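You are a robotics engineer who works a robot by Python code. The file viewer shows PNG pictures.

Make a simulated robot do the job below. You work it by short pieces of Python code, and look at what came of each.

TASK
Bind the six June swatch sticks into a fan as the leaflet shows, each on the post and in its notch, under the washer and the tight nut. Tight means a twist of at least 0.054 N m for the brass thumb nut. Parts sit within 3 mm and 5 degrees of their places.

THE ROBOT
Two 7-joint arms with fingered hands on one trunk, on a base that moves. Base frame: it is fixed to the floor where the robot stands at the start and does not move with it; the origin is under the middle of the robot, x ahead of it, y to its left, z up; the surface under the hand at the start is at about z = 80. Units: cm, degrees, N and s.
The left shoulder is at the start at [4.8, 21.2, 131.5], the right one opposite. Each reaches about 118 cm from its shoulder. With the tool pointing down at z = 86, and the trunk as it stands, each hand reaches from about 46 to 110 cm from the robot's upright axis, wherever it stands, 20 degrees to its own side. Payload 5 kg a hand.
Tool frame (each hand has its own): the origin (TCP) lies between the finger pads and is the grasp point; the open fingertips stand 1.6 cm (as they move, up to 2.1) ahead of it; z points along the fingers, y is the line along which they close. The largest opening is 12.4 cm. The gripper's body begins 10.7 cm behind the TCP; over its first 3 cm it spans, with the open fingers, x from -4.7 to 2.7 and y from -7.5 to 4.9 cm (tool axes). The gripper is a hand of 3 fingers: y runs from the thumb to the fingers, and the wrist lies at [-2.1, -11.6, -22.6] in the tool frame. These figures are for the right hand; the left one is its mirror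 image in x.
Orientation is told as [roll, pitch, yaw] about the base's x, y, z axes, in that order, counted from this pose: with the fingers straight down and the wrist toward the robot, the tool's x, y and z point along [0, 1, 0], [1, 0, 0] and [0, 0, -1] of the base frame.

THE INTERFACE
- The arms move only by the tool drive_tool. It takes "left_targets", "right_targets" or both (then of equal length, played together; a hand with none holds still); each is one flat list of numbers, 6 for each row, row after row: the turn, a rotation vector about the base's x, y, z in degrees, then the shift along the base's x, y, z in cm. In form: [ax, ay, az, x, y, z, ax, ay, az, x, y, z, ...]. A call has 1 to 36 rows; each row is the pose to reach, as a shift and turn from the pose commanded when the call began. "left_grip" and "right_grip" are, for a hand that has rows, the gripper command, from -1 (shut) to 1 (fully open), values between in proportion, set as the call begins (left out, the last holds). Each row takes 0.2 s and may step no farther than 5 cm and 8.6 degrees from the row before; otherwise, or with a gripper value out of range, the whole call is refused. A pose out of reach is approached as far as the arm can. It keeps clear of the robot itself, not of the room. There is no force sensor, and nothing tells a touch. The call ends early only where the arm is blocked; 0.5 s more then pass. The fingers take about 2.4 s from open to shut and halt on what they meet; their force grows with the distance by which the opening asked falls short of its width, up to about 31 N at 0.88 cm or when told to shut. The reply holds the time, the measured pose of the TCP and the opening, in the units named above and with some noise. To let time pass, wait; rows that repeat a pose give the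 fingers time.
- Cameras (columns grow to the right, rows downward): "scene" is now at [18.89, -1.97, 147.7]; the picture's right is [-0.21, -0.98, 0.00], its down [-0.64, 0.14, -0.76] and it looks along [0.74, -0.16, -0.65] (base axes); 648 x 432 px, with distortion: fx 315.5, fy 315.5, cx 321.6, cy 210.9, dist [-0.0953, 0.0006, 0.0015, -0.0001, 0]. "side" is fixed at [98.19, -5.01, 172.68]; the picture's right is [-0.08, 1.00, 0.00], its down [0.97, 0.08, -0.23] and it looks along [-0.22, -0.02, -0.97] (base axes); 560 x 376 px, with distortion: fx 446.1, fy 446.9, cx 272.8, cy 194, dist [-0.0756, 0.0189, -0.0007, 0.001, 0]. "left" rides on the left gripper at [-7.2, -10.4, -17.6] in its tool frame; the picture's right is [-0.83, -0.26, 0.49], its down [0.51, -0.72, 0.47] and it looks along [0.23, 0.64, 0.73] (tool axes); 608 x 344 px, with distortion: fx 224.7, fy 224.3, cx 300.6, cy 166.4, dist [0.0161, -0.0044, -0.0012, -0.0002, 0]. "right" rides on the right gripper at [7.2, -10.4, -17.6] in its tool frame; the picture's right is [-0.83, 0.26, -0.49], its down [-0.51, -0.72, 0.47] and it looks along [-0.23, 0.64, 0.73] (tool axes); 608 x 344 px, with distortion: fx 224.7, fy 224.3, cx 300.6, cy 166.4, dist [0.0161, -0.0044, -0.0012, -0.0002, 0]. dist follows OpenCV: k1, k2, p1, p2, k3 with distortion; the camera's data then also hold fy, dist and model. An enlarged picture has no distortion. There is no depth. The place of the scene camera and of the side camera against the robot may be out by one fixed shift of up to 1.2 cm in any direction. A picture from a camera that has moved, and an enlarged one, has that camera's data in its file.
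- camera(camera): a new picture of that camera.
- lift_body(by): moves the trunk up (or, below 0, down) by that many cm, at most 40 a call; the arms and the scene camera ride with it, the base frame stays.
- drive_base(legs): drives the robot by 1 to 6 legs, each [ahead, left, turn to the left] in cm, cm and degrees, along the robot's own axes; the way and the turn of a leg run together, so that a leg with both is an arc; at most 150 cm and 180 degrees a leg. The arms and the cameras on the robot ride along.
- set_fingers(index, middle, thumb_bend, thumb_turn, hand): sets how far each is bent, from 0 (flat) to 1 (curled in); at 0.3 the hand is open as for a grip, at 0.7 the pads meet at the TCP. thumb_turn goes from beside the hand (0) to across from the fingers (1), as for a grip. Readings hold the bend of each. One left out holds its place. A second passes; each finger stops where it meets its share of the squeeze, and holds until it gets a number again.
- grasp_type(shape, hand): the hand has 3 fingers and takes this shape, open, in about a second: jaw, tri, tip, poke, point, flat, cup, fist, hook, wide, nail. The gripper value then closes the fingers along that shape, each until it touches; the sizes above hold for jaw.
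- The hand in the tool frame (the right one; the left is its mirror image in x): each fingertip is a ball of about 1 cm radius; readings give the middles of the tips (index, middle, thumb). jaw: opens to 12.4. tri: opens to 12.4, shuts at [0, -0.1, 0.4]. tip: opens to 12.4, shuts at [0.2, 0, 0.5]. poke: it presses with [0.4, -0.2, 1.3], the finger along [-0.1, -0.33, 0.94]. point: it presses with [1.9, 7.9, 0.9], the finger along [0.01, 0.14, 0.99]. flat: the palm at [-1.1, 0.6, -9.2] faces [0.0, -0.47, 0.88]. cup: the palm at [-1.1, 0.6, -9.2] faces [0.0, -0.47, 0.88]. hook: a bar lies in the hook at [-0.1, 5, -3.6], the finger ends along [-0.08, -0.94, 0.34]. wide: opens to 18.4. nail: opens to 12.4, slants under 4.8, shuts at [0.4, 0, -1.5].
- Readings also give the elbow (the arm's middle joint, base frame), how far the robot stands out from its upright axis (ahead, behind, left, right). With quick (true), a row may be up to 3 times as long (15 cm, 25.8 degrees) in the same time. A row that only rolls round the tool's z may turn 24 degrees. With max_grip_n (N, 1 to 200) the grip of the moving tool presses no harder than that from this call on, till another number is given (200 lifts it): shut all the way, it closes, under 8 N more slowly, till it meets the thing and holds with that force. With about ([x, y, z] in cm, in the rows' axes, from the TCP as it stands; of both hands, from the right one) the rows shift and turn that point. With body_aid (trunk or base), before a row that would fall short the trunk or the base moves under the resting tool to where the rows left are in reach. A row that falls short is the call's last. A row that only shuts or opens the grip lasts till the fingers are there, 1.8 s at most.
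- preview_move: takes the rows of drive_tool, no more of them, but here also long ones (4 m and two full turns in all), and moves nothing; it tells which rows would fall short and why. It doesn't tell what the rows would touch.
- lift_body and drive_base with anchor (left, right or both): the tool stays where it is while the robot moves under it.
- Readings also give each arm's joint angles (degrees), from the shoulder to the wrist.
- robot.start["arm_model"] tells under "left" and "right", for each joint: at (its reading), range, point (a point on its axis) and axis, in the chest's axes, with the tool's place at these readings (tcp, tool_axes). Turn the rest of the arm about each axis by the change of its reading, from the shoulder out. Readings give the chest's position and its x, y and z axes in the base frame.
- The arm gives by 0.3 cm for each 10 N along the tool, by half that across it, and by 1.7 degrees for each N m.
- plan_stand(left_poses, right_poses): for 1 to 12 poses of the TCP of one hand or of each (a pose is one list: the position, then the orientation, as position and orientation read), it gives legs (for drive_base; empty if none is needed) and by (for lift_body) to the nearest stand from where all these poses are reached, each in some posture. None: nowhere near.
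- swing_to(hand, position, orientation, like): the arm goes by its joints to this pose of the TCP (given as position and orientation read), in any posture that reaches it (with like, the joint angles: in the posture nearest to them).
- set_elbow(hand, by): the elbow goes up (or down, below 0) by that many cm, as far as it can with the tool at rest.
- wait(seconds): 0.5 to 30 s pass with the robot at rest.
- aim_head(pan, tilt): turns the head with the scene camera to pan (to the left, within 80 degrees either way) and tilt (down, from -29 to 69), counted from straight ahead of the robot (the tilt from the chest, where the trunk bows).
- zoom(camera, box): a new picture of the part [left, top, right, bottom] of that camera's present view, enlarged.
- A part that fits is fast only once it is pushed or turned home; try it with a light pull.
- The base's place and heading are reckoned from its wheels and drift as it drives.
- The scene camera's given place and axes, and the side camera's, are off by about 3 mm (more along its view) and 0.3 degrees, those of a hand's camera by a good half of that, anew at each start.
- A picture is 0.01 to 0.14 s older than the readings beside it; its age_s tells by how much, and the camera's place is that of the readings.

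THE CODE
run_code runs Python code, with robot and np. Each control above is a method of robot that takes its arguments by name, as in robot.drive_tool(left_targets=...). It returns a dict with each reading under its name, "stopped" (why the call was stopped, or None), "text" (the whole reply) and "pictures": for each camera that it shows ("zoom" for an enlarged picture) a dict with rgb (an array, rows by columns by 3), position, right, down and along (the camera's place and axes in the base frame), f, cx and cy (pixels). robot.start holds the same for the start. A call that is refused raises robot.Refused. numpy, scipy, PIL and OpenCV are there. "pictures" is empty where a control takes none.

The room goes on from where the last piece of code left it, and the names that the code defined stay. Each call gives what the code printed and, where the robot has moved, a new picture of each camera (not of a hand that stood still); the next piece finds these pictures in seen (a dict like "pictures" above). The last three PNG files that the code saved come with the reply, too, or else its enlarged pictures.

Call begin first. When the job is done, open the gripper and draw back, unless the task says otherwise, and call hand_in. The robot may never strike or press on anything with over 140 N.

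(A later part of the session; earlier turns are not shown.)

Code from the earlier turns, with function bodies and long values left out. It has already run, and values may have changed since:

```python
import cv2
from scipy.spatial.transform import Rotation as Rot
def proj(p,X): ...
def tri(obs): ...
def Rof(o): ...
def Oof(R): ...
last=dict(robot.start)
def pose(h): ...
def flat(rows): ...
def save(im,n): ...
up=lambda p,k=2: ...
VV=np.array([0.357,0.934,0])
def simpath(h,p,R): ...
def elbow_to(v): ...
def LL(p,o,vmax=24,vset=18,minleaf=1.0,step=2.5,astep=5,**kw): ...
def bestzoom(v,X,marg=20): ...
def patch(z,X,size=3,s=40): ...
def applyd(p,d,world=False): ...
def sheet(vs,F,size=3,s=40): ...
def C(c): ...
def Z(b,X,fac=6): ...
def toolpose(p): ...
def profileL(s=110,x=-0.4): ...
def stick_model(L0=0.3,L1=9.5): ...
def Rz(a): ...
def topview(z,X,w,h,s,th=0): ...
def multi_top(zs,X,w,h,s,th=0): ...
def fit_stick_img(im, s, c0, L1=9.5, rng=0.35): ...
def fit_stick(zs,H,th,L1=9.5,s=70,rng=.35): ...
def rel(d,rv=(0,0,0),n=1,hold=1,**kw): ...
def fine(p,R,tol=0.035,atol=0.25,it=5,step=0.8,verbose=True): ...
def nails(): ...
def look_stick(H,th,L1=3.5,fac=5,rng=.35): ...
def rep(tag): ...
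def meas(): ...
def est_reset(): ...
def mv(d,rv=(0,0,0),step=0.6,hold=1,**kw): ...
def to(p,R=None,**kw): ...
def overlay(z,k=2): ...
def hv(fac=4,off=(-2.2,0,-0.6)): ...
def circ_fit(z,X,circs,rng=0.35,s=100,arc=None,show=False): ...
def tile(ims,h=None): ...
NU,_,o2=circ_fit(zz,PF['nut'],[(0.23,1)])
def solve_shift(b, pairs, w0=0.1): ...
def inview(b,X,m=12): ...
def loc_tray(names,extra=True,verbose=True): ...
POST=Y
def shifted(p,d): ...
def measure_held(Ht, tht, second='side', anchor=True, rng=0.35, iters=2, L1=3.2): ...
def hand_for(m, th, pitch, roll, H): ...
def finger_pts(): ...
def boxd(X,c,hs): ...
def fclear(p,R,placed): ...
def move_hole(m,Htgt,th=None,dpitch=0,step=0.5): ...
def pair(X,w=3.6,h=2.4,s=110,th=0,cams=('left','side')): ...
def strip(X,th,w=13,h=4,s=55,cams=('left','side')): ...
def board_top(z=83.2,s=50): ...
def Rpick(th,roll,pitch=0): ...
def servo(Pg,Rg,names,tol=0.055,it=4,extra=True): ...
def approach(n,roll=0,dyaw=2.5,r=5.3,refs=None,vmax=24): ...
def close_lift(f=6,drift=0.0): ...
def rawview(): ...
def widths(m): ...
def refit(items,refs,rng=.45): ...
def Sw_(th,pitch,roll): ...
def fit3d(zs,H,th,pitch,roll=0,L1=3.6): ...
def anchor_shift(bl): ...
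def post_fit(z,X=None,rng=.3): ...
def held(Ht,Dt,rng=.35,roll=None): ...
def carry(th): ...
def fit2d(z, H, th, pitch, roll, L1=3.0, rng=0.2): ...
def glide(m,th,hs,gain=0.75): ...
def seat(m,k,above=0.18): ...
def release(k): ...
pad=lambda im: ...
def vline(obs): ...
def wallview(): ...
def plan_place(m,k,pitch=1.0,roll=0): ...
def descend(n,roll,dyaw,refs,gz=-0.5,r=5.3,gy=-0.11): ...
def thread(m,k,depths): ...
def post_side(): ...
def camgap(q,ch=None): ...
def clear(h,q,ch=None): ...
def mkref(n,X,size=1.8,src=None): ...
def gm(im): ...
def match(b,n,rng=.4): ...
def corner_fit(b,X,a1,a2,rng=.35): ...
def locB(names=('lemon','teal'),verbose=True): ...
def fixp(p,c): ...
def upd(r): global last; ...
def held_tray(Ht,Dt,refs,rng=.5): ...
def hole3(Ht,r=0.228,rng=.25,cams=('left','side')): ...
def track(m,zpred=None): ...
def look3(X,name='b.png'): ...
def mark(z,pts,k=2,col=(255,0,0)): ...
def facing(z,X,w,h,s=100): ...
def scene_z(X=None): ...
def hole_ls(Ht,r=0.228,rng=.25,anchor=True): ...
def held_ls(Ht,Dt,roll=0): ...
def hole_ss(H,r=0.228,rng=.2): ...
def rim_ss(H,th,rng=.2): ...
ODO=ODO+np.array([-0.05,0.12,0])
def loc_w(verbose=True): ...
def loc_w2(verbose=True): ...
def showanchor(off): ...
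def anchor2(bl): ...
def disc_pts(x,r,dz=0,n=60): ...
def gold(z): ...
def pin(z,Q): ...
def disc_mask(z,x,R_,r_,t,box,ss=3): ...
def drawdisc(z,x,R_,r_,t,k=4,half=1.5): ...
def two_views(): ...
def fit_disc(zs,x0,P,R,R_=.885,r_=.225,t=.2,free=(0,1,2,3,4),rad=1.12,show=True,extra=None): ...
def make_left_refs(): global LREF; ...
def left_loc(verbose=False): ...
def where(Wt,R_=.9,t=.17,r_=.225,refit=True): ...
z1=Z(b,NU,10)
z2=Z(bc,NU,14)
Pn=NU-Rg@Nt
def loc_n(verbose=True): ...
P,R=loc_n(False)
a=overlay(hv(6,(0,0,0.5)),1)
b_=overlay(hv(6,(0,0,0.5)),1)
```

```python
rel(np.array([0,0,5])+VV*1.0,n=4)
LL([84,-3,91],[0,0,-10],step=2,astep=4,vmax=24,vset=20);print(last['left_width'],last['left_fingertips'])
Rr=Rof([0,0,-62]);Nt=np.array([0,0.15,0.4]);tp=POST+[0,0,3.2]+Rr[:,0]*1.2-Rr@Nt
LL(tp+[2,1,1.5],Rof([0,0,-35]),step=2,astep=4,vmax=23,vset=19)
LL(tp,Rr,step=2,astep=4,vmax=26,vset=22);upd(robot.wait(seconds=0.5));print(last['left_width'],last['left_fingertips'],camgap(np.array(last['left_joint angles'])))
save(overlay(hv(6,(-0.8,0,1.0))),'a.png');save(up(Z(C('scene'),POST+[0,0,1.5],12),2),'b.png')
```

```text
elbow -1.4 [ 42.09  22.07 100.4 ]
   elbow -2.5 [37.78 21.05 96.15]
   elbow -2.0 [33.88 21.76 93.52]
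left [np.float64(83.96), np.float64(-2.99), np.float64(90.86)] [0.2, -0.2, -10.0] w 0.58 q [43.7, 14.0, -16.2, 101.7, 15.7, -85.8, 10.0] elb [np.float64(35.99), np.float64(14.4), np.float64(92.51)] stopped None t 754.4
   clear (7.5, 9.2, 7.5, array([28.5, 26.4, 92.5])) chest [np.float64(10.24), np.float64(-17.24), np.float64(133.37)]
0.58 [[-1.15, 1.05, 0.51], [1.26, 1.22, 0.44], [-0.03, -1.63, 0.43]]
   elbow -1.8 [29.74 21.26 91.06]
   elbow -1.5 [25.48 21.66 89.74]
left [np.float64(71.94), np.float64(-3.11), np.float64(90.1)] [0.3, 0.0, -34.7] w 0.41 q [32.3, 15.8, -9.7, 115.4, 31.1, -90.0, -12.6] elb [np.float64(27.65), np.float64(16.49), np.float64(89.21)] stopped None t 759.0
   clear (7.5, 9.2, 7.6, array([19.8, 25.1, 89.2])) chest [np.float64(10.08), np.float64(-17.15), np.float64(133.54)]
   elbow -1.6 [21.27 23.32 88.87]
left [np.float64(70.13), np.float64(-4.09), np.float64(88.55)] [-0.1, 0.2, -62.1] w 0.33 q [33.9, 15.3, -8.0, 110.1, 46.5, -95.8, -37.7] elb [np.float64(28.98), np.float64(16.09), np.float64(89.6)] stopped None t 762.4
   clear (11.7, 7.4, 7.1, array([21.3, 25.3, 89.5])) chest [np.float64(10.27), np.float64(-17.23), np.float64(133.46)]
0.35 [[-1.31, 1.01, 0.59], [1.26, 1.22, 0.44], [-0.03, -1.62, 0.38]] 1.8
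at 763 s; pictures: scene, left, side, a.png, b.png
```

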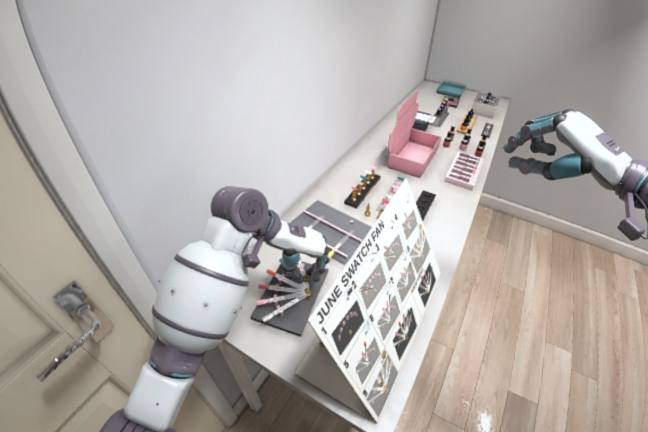

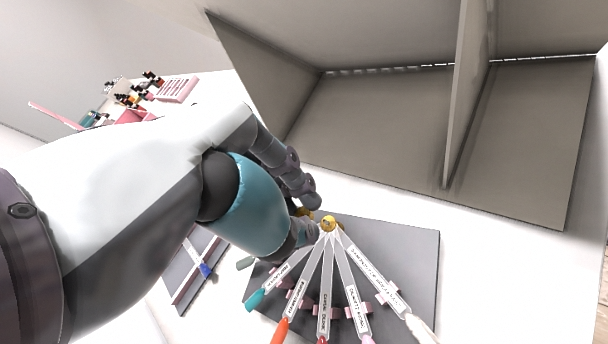

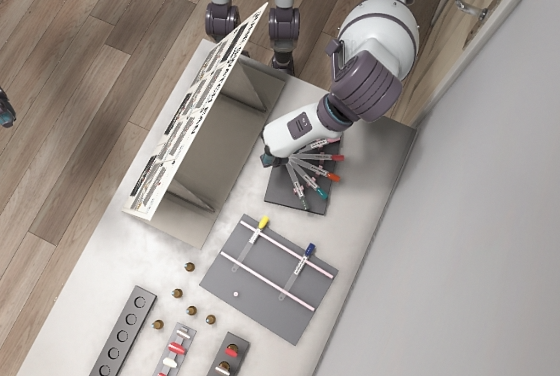

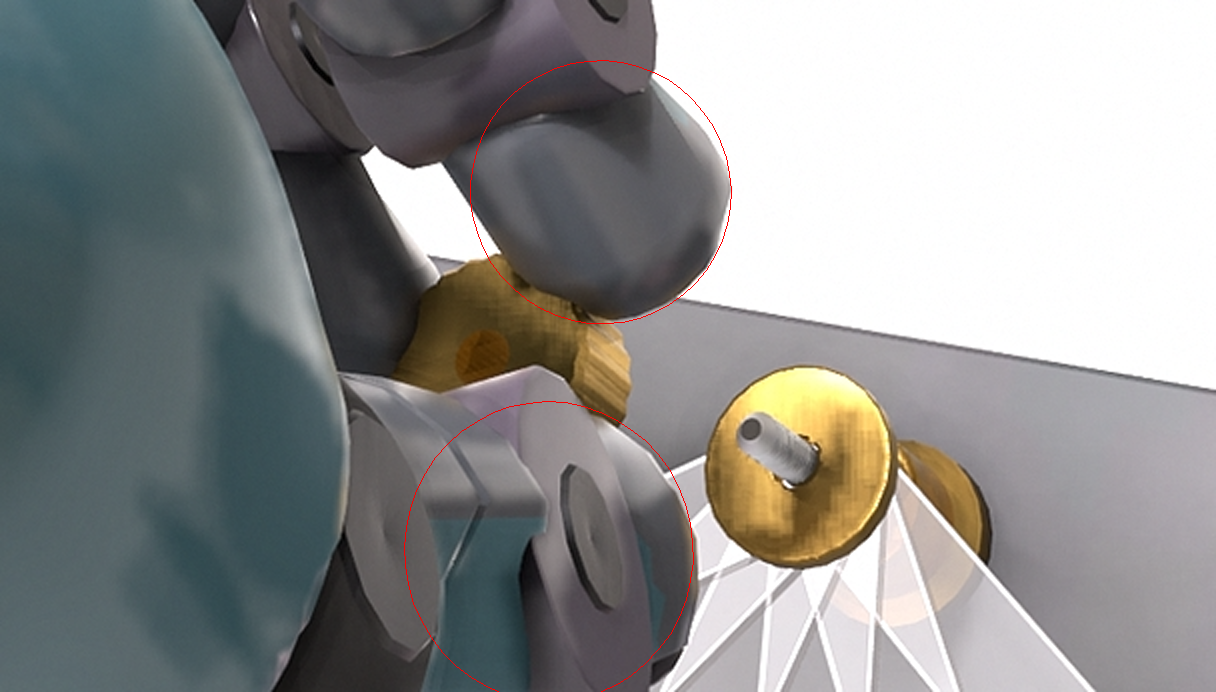

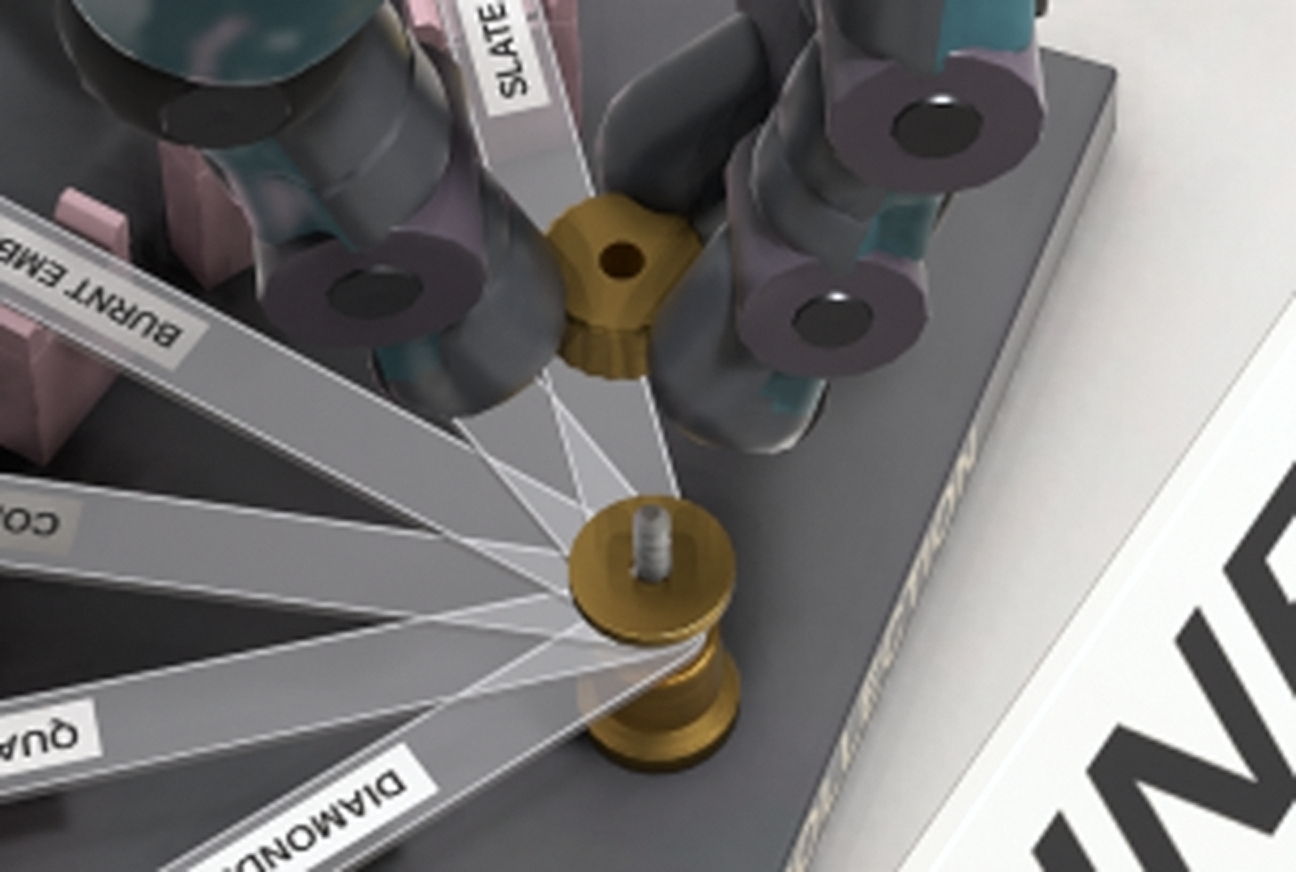

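```python
def drawnut(z,x,R_=.9,r_=.225,t=.85,half=1.6,size=520):
    c=pin(z,x[None,:3]-[0,0,.3])[0];s=z['f']/np.linalg.norm(x[:3]-z['position']);k=size/(2*half*s);h=size/2
    M=np.array([[k,0,h-k*c[0]],[0,k,h-k*c[1]]]);im=cv2.warpAffine(z['rgb'],M,(size,size),flags=cv2.INTER_CUBIC);im=(255*(im/255.)**0.7).astype(np.uint8)
    for r,dz,n,col in((R_,0,48,(255,0,0)),(R_,-t,48,(0,0,255)),(r_,0,16,(255,0,0)),(0.6,-1.28,30,(0,160,0))):
        for p in pin(z,disc_pts(x,r,dz,n)): cv2.circle(im,tuple(int(round(a)) for a in (p-c)*k+h),1,col,-1)
    return im
ims=[]
for z in (z1,z2):
    Y,sc,o=circ_fit(z,NU,[(0.22,1)],rng=.4);ims.append(drawnut(z,np.r_[Y,0,0]))
bl=C('left');P,R=toolpose(bl);d,psc,po=anchor2(bl);P=P+d;zl=shifted(Z(bl,P+R@np.array([-0.3,0,0.6])),d);zc,dc,sc=scene_z();print(d,psc,dc,sc)
obs=[]
for z in (zl,zc):
    Y,s_,o=circ_fit(z,P+R@np.array([0,0.1,0.5]),[(0.22,1)],rng=.3);obs.append((z,proj(z,Y)[0]));print(s_)
N,rs=tri(obs);print(N-POST,rs,R.T@(N-P))
save(np.vstack([np.hstack(ims),np.hstack([drawnut(z,np.r_[N,0,0]) for z in(zl,zc)])]),'a.png')
```

```text
[-0.25 -0.15 -0.07] 0.9056874001099272 [-0.05 -0.13 -0.05] 0.9894705414772034
0.4869256964701882
0.665946320375456
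[0.85 0.39 3.22] [0. 0.] [0.03 0.08 0.34]
at 763 s; pictures: a.png
```

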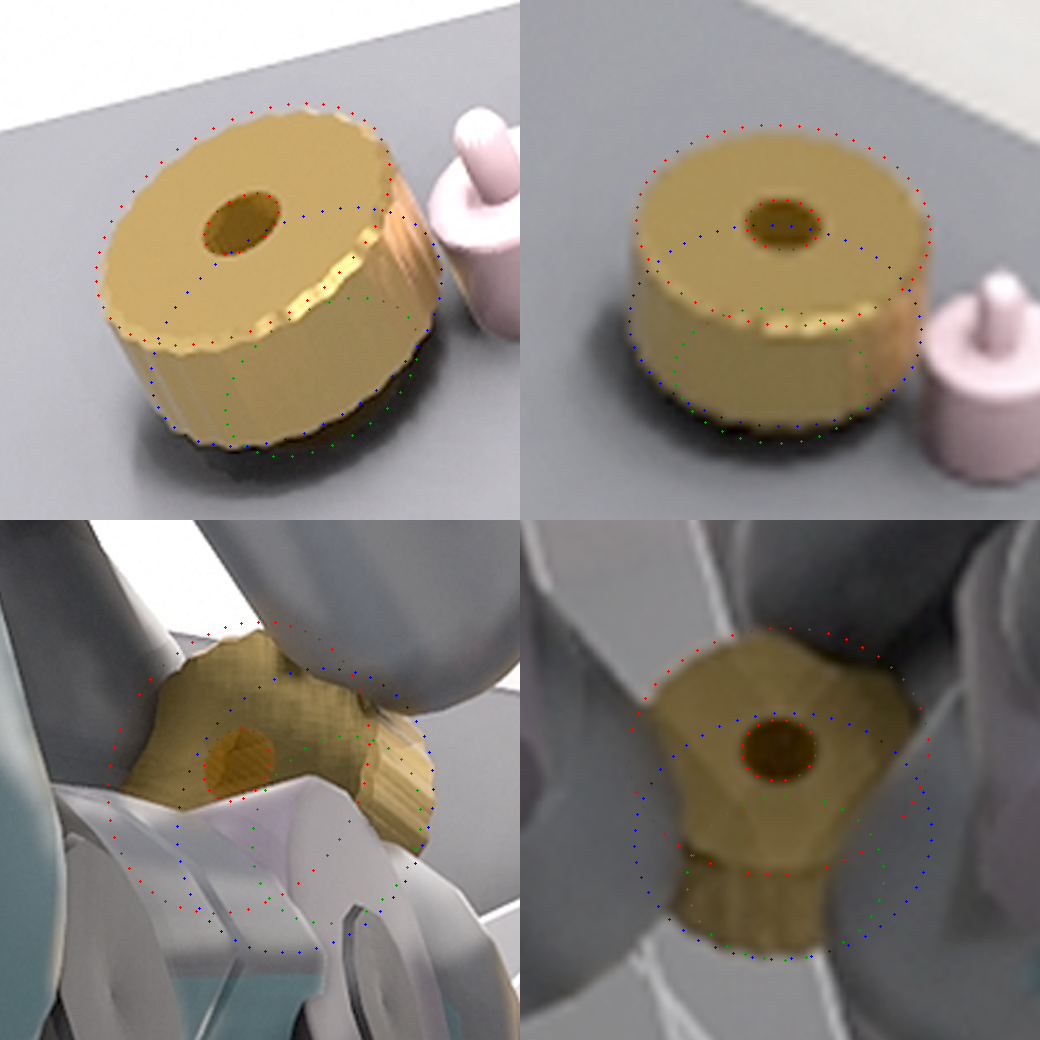

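```python
ODO=ODO+np.array([-0.14,-0.08,0]);upd(robot.wait(seconds=0.5))
Nt=np.array([0.03,0.08,0.34])
def where_n(Nt,draw=True,rng=.18):
    bl,d,P,R=left_loc(True);N0=P+R@Nt;zl=shifted(Z(bl,N0-d),d);zc,dc,sc=scene_z();obs=[];ss=[]
    for z in (zl,zc):
        Y,s_,o=circ_fit(z,N0,[(0.22,1)],rng=rng);obs.append((z,proj(z,Y)[0]));ss.append(round(s_,2))
    N,rs=tri(obs);print('  pred',N0-POST,'fit',N-POST,rs,ss,'tool',R.T@(N-P),'scene',round(sc,2))
    if draw: save(np.hstack([drawnut(z,np.r_[N,0,0]) for z in(zl,zc)]),'fit.png')
    return N,P,R
N,P,R=where_n(Nt)
rv=Rot.from_matrix(Rof([0,0,-62])@R.T).as_rotvec(degrees=True);print(rv)
rel(POST+[0,0,2.3]-N,n=3,hold=2);N,P,R=where_n(Nt)
```

```text
left [-0.13 -0.06 -0.  ] [0.005, 0.004, 0.002, 0.007] [0.02 0.01 0.06] [1.0, 1.0, 0.99, 0.99]
  pred [0.82 0.41 3.29] fit [0.84 0.38 3.24] [0. 0.] [np.float64(0.48), np.float64(0.67)] tool [0.04 0.11 0.39] scene 0.99
[-0.04 -0.19  0.08]
  left [ 0.05  0.03 -0.09] [0.009, 0.006, 0.003, 0.005] [0.02 0.01 0.05] [0.98, 0.96, 0.94, 0.96]
  pred [ 0.05 -0.06  2.54] fit [ 0.06 -0.06  2.51] [0. 0.] [np.float64(0.51), np.float64(0.55)] tool [0.04 0.08 0.37] scene 0.92
at 765 s; pictures: scene, left, side, fit.png
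```

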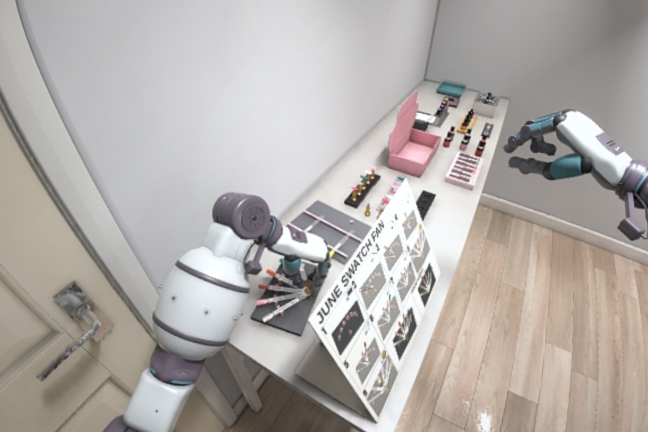

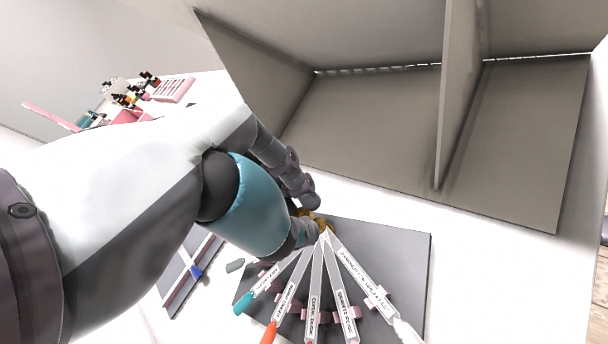

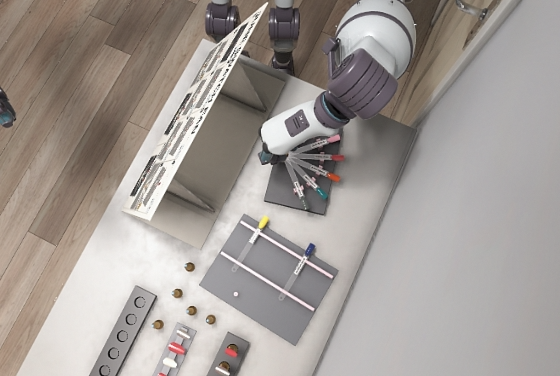

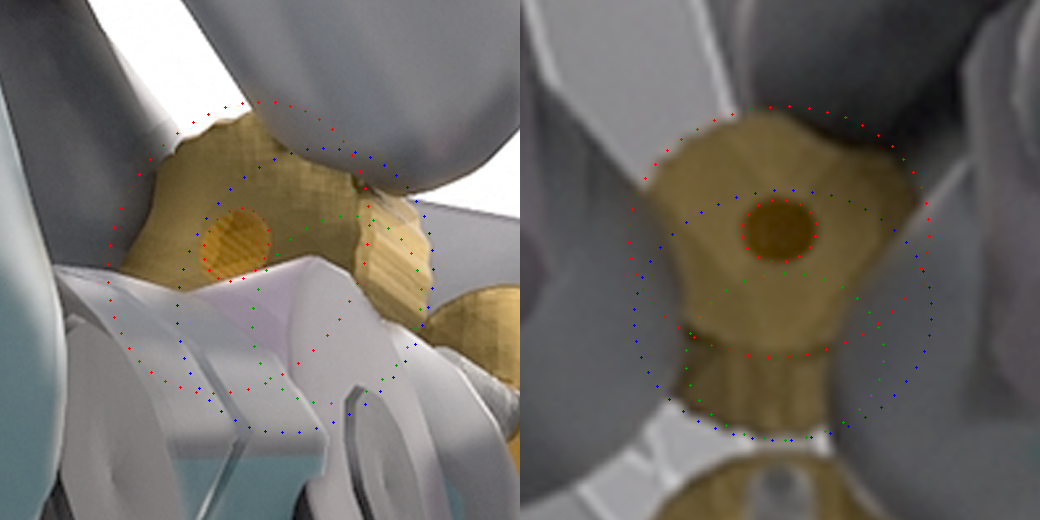

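```python
Nt=np.array([0.04,0.09,0.37])
def turn(dyaw,dz=0,dxy=(0,0),step=6,hold=1,**kw):
    P,R=pose('left');n=int(np.ceil(abs(dyaw)/step));Rt=Rz(dyaw)@R
    m,e,q=simpath('left',P+[0,0,dz],Rt);assert m[0]>0.9 and m[1]>1.5 and m[2]>1.5 and e<.5,(m,e,q)
    rows=[np.r_[0,0,dyaw*(i+1)/n,dxy[0]*(i+1)/n,dxy[1]*(i+1)/n,dz*(i+1)/n] for i in range(n)];rows+=[rows[-1]]*hold
    r=upd(robot.drive_tool(left_targets=flat(rows),about=[float(a) for a in (R@Nt)*[1,1,0]],**kw));assert not r['stopped'],r['text']
    return r
def state():
    q=np.array(last['left_joint angles']);print('  yaw',last['left_orientation'],'clear',clear('left',q),'camgap',camgap(q),'w',last['left_width'],'t',last['t'])
ims=[]
for dy in (26,26):
    turn(dy);state();bl,d,P,R=left_loc(True);print(P+R@Nt-POST,meas()[0]+R@Nt-POST);ims.append(bl['rgb'])
    ims.append(cv2.resize(Z(C('scene'),POST+[0,0,1],10)['rgb'],(608,344)))
save(np.vstack([np.hstack(ims[:2]),np.hstack(ims[2:])]),'a.png')
```

```text
yaw [0.1, -0.3, -35.9] clear (5.2, 12.1, 9.1, array([17.6, 21.4, 87.6])) camgap 5.6 w 0.41 t 766.0
  left [-0.04  0.12  0.04] [0.002, 0.011, 0.006, 0.008] [0.02 0.02 0.06] [0.96, 0.89, 0.83, 0.95]
[0.05 0.03 2.55] [0.04 0.   2.51]
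Traceback (most recent call last):
  File "code179", line 12, in <module>
    turn(dy);state();bl,d,P,R=left_loc(True);print(P+R@Nt-POST,meas()[0]+R@Nt-POST);ims.append(bl['rgb'])
    ~~~~^^^^
  File "code179", line 4, in turn
    m,e,q=simpath('left',P+[0,0,dz],Rt);assert m[0]>0.9 and m[1]>1.5 and m[2]>1.5 and e<.5,(m,e,q)
                                               ^^^^^^^^^^^^^^^^^^^^^^^^^^^^^^^^^^^^^^^^^^^
AssertionError: (array([ 0.7, 13.9, 10.8]), np.float64(0.0), array([ 25.,   6.,  -9., 122.,   6., -90.,   3.]))
at 766 s; pictures: scene, left, side, 2884_zoom.png, 2885_zoom.png, 2888_zoom.png
```

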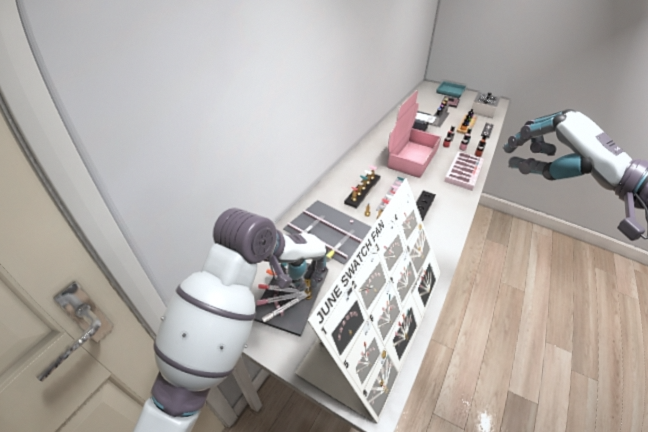

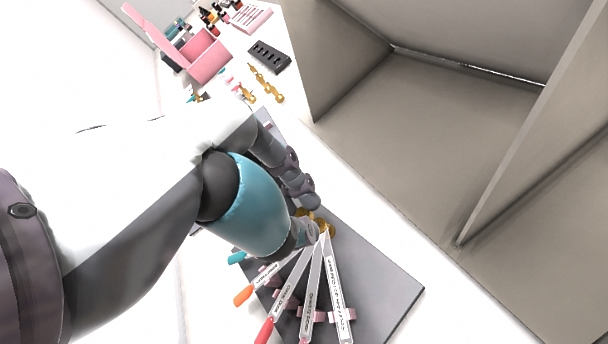

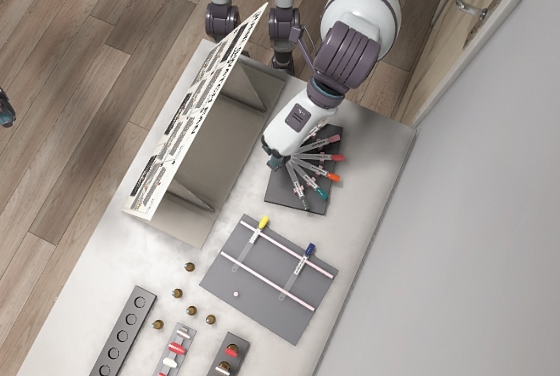

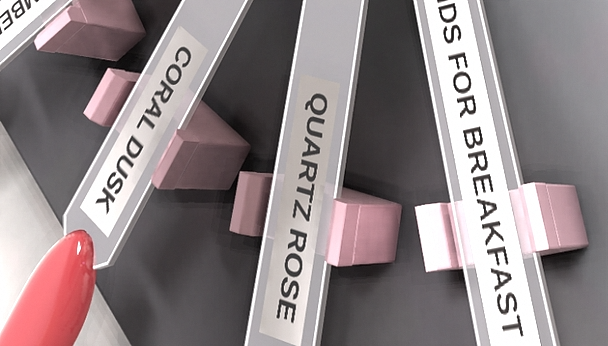

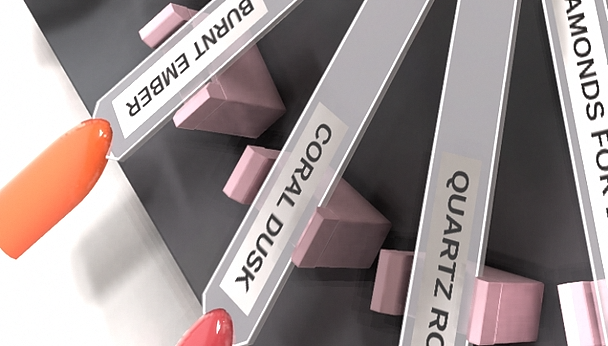

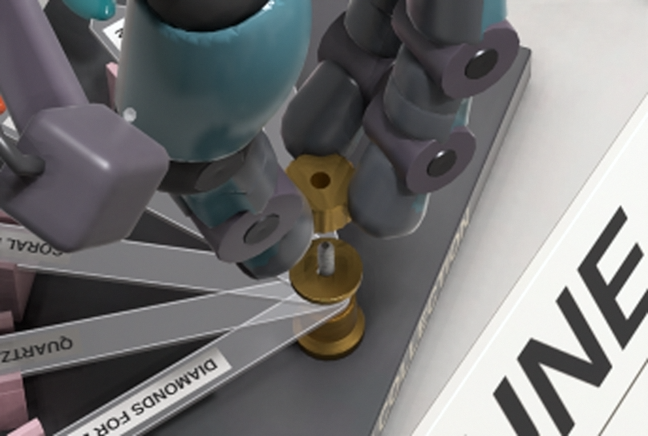

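```python
N,P,R=where_n(Nt)
for h in (1.95,1.6):
    e=POST-N;rel([e[0]*.75,e[1]*.75,POST[2]+h-N[2]],n=2,hold=2);N,P,R=where_n(Nt)
print(Oof(R));save(up(Z(C('scene'),POST+[0,0,0.5],14),2),'b.png')
```

```text
left [-0.04  0.12  0.04] [0.002, 0.01, 0.004, 0.009] [0.02 0.02 0.06] [0.96, 0.88, 0.83, 0.95]
  pred [0.05 0.03 2.55] fit [0.02 0.04 2.59] [0.01 0.01] [np.float64(0.54), np.float64(0.6)] tool [0.03 0.05 0.33] scene 0.99
  left [-0.   -0.14 -0.02] [0.004, 0.006, 0.006, 0.004] [0.02 0.02 0.05] [0.92, 0.86, 0.83, 0.95]
  pred [0.16 0.02 1.85] fit [0.19 0.05 1.81] [0.01 0.01] [np.float64(0.58), np.float64(0.52)] tool [0.08 0.1  0.41] scene 0.99
  left [ 0.06  0.04 -0.  ] [0.008, 0.003, 0.003, 0.003] [0.02 0.02 0.05] [0.93, 0.87, 0.82, 0.94]
  pred [-0.01 -0.01  1.71] fit [0.01 0.01 1.65] [0.02 0.02] [np.float64(0.56), np.float64(0.63)] tool [0.06 0.1  0.43] scene 0.98
[  0.01  -0.31 -35.97]
at 768 s; pictures: scene, left, side, fit.png, b.png
```

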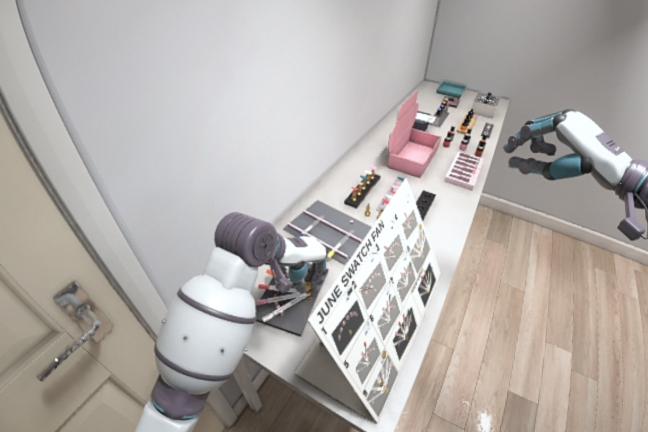

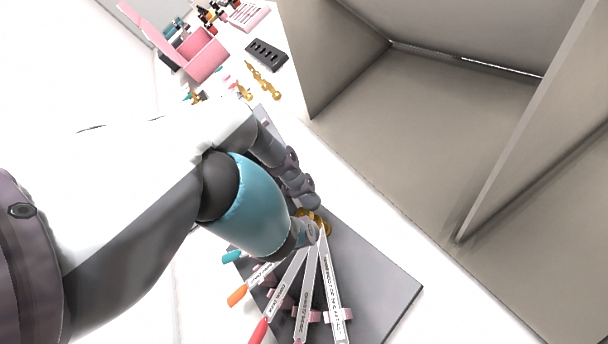

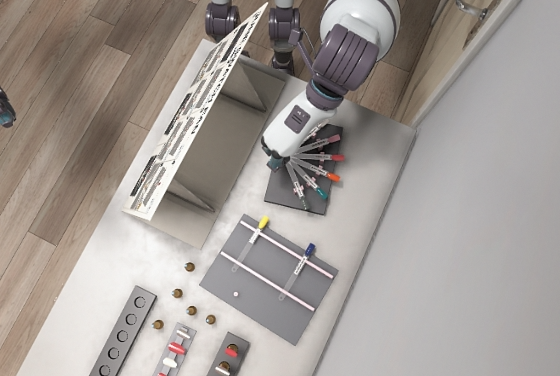

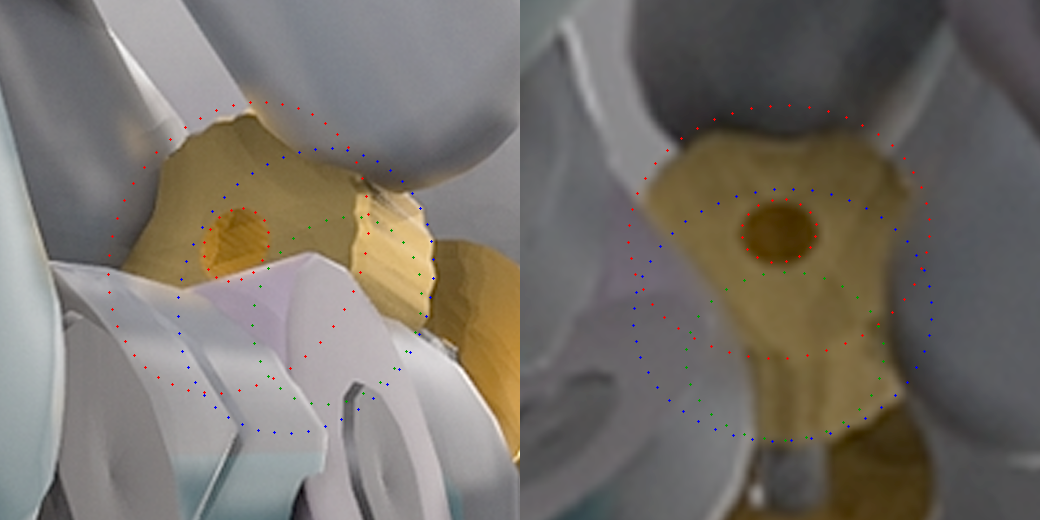

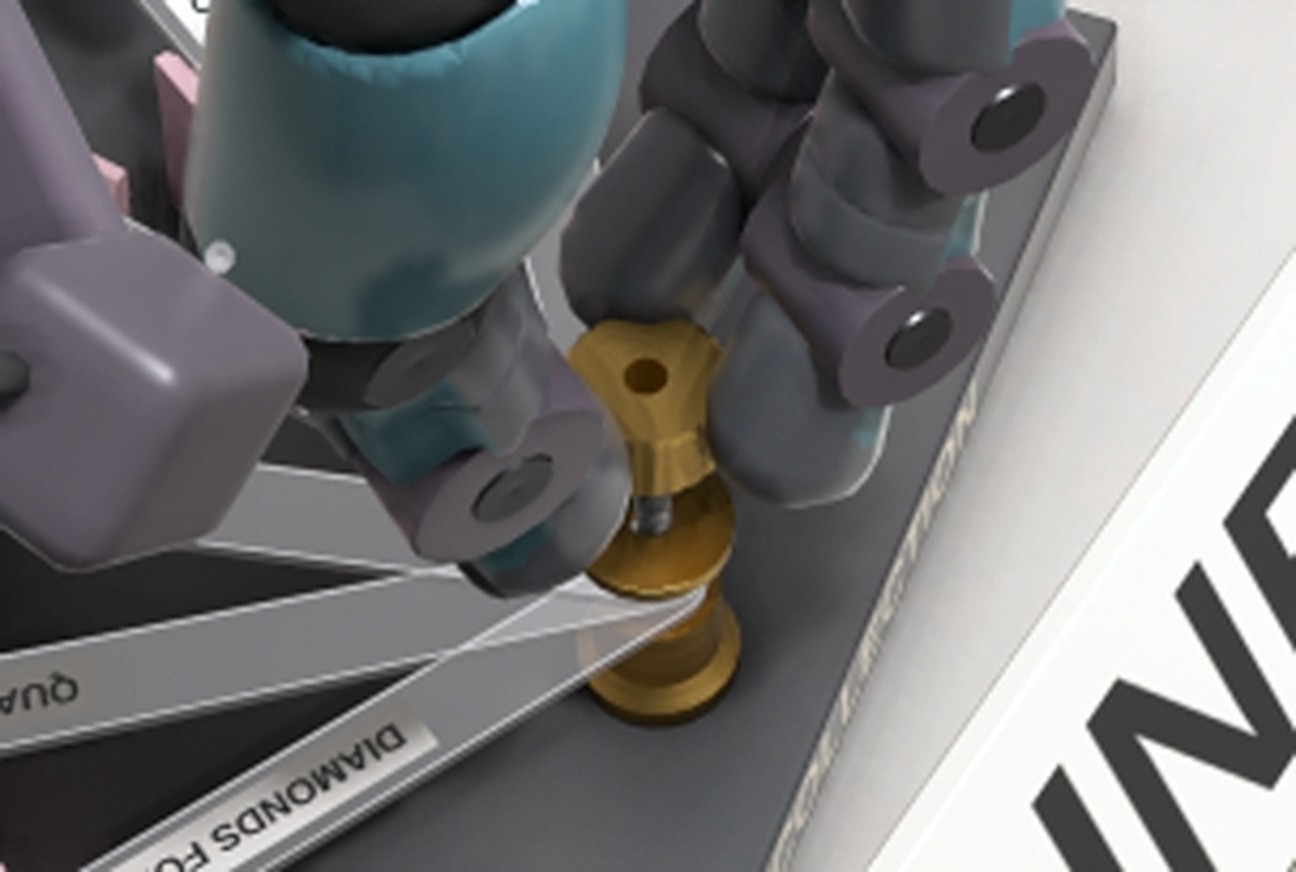

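```python
Nt=np.array([0.05,0.09,0.39])
def step_n(dz,g=.5):
    global N,P,R
    e=POST-N;e[:2]*=g*(np.linalg.norm(e[:2])>0.035);rel([e[0],e[1],dz],n=1,hold=2);N,P,R=where_n(Nt);print('     hand z %.2f'%(P[2]-POST[2]),Oof(R),last['left_fingertips'])
step_n(-0.17)
if np.linalg.norm((N-POST)[:2])<0.08: step_n(-0.15)
if np.linalg.norm((N-POST)[:2])<0.07: step_n(-0.15)
```

```text
left [ 0.05 -0.01  0.01] [0.003, 0.009, 0.002, 0.004] [0.02 0.02 0.05] [0.94, 0.87, 0.82, 0.94]
  pred [-0.02  0.01  1.43] fit [-0.06  0.01  1.48] [0.01 0.01] [np.float64(0.56), np.float64(0.58)] tool [0.02 0.05 0.33] scene 0.97
     hand z 1.82 [  0.05  -0.26 -36.09] [[-1.14, 0.96, 0.49], [1.28, 1.21, 0.58], [-0.03, -1.62, 0.38]]
  left [ 0.05 -0.03 -0.01] [0.008, 0.011, 0.004, 0.008] [0.02 0.02 0.05] [0.93, 0.88, 0.81, 0.94]
  pred [-0.02 -0.01  1.28] fit [-0.12 -0.01  1.42] [0. 0.] [np.float64(0.61), np.float64(0.58)] tool [-0.01  0.01  0.25] scene 0.96
     hand z 1.66 [  0.12  -0.21 -36.13] [[-1.14, 0.96, 0.49], [1.28, 1.21, 0.58], [-0.03, -1.62, 0.38]]
at 769 s; pictures: scene, left, side, fit.png
```

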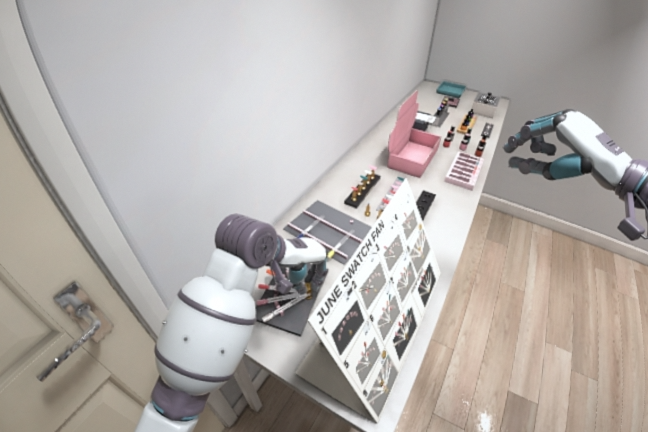

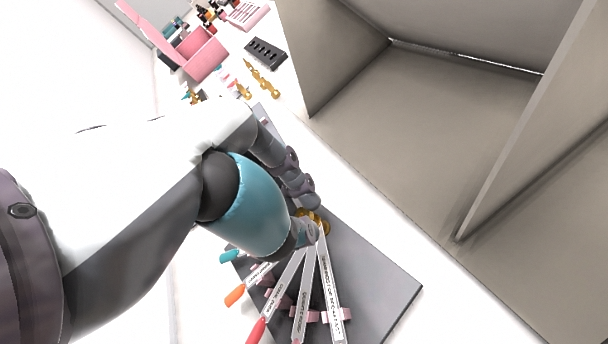

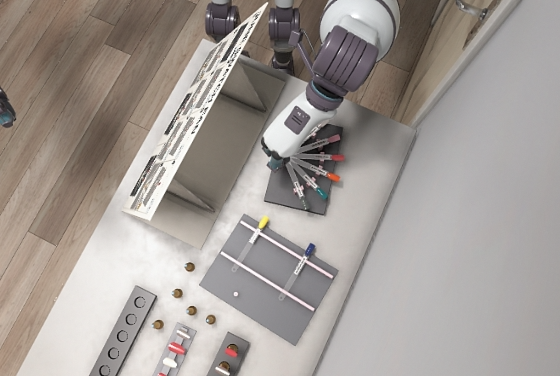

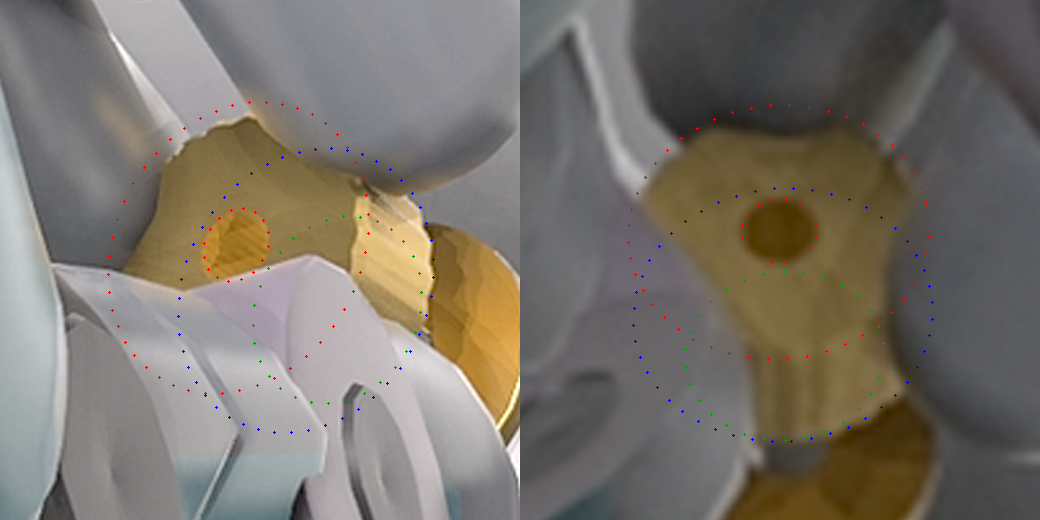

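```python
def where_p(Nt):
    bl,d,P,R=left_loc(False);N0=P+R@Nt;zl=shifted(Z(bl,N0-d),d)
    Y,s_,o=circ_fit(zl,N0,[(0.22,1)],rng=.15);zc,dc,sc=scene_z();Yc,s2,o=circ_fit(zc,N0,[(0.22,1)],rng=.15)
    print('  nut',N0-POST,'slip',R.T@(Y-N0),'scene',Yc-POST,'shift',d,round(s_,2),round(s2,2),round(sc,2))
    save(np.hstack([drawnut(z,np.r_[N0,0,0]) for z in(zl,zc)]),'fit.png');return N0,P,R
def step_n(dz,g=.5):
    global N,P,R
    e=POST-N;e[:2]*=g*(np.linalg.norm(e[:2])>0.035);rel([e[0],e[1],dz],n=1,hold=2);N,P,R=where_p(Nt)
N,P,R=where_p(Nt)
step_n(-0.12);step_n(-0.12);print(last['left_fingertips'])
```

```text
nut [-0.02 -0.01  1.28] slip [-0.  0.  0.] scene [-0.02  0.02  1.28] shift [ 0.05 -0.03 -0.01] 0.57 0.58 0.96
  nut [-0.02 -0.    1.18] slip [0.03 0.06 0.  ] scene [0.02 0.01 1.18] shift [ 0.03 -0.06 -0.09] 0.58 0.4 0.96
  nut [-0.11 -0.02  1.  ] slip [0.04 0.08 0.  ] scene [-0.04  0.01  1.  ] shift [-0.06 -0.05 -0.08] 0.55 0.29 0.94
[[-1.17, 0.95, 0.5], [1.26, 1.04, 0.37], [0.0, -1.37, 0.35]]
at 771 s; pictures: scene, side, fit.png
```

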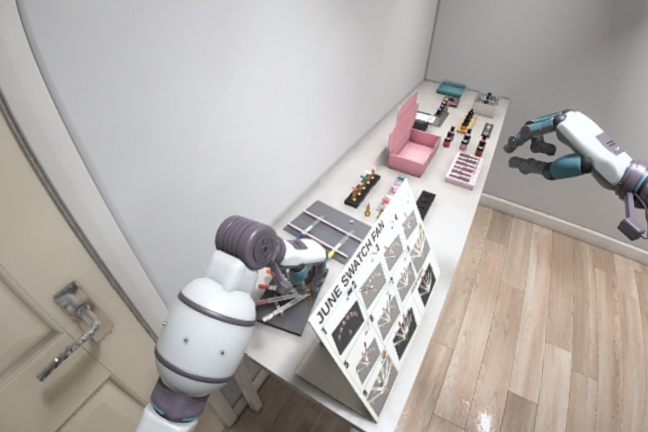

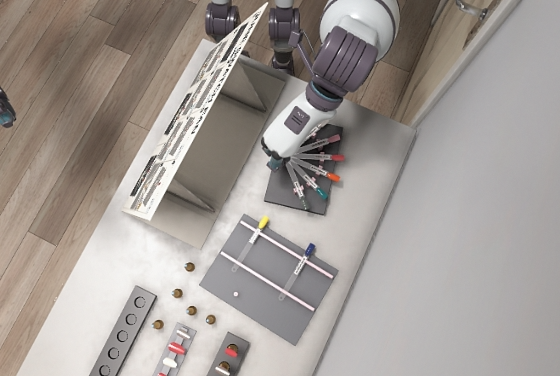

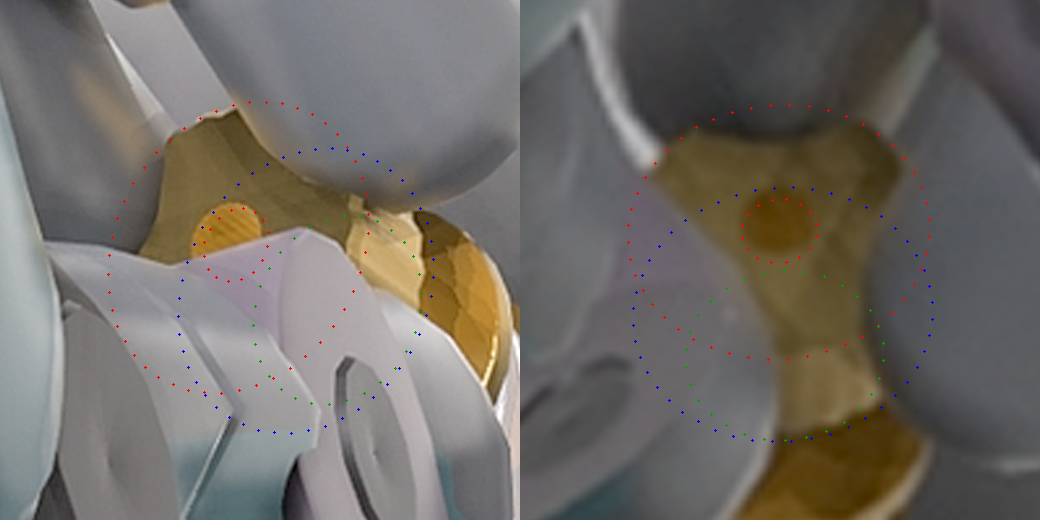

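```python
def nut_z(Yz,z):
    # height at which the ray through the apparent hole passes the post axis
    o=z['position'];v=Yz-o;t=((POST[:2]-o[:2])@v[:2])/(v[:2]@v[:2]);X=o+t*v;return X[2]-POST[2],np.cross(np.r_[v[:2]/np.linalg.norm(v[:2]),0],np.r_[(X-POST)[:2],0])[2]
def where_p(Nt,h=None):
    bl,d,P,R=left_loc(False);N0=P+R@Nt;G=N0 if h is None else POST+[0,0,h];zl=shifted(Z(bl,G-d),d)
    Y,s_,o=circ_fit(zl,G,[(0.22,1)],rng=.15);zc,dc,sc=scene_z();Yc,s2,o=circ_fit(zc,G,[(0.22,1)],rng=.15)
    a,b=nut_z(Y,zl),nut_z(Yc,zc)
    print('  hand',N0-POST,'nut z left %.2f (%.2f) scene %.2f (%.2f)'%(a+b),'shift',d,round(s_,2),round(s2,2),round(sc,2))
    save(np.hstack([drawnut(z,np.r_[POST+[0,0,(a[0]+b[0])/2],0,0]) for z in(zl,zc)]),'fit.png');return N0,P,R
rel([0.07,0.01,-0.08],n=1,hold=2);N,P,R=where_p(Nt,0.9);print(last['left_fingertips'])
rel([0,0,-0.12],n=1,hold=2);N,P,R=where_p(Nt,0.85);print(last['left_fingertips'])
```

```text
hand [ 0.03 -0.01  0.95] nut z left 1.05 (-0.03) scene 1.01 (-0.01) shift [ 0.02 -0.02 -0.01] 0.58 0.3 0.95
[[-1.17, 0.95, 0.5], [1.26, 1.04, 0.37], [0.0, -1.37, 0.35]]
  hand [-0.01 -0.02  0.74] nut z left 0.78 (-0.03) scene 0.73 (-0.00) shift [ 0.   -0.05 -0.04] 0.53 0.37 0.93
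[[-1.18, 0.78, 0.54], [1.26, 1.04, 0.37], [-0.07, -1.37, 0.4]]
at 772 s; pictures: scene, side, fit.png
```

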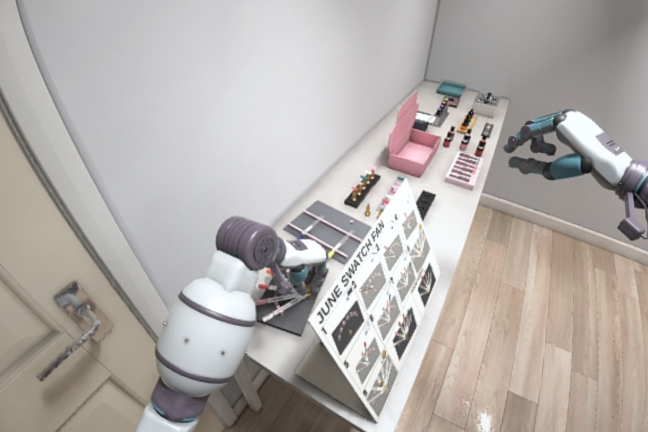

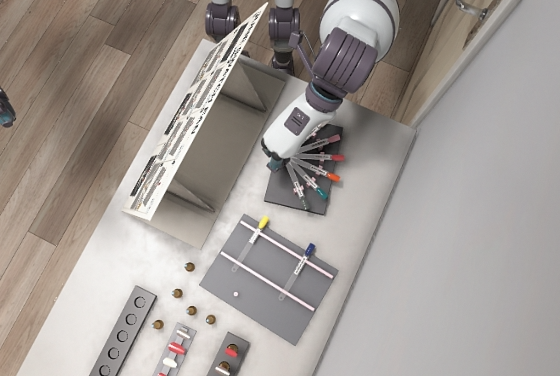

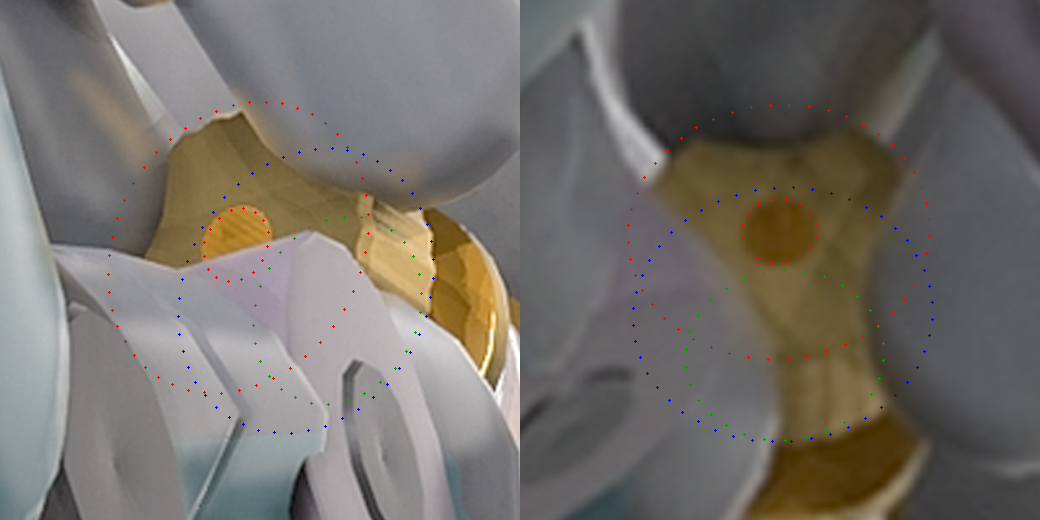

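```python
rel([0,0,-0.1],n=1,hold=2);N,P,R=where_p(Nt,0.68);print(last['left_fingertips'],last['left_width'])
rel([0,0,-0.1],n=1,hold=2);N,P,R=where_p(Nt,0.62);print(last['left_fingertips'],last['left_width'])
save(up(Z(C('scene'),POST+[0,0,0.5],14),2),'b.png')
```

```text
hand [-0.   -0.01  0.72] nut z left 0.79 (-0.03) scene 0.75 (0.00) shift [-0.   -0.04 -0.04] 0.54 0.4 0.93
[[-1.18, 0.78, 0.54], [1.2, 1.1, 0.49], [0.01, -1.37, 0.27]] 0.35
  hand [ 0.   -0.01  0.71] nut z left 0.79 (-0.03) scene 0.75 (-0.00) shift [-0.01 -0.04 -0.04] 0.52 0.42 0.93
[[-1.18, 0.78, 0.54], [1.2, 1.1, 0.49], [0.01, -1.37, 0.27]] 0.35
at 774 s; pictures: scene, side, fit.png, b.png
```

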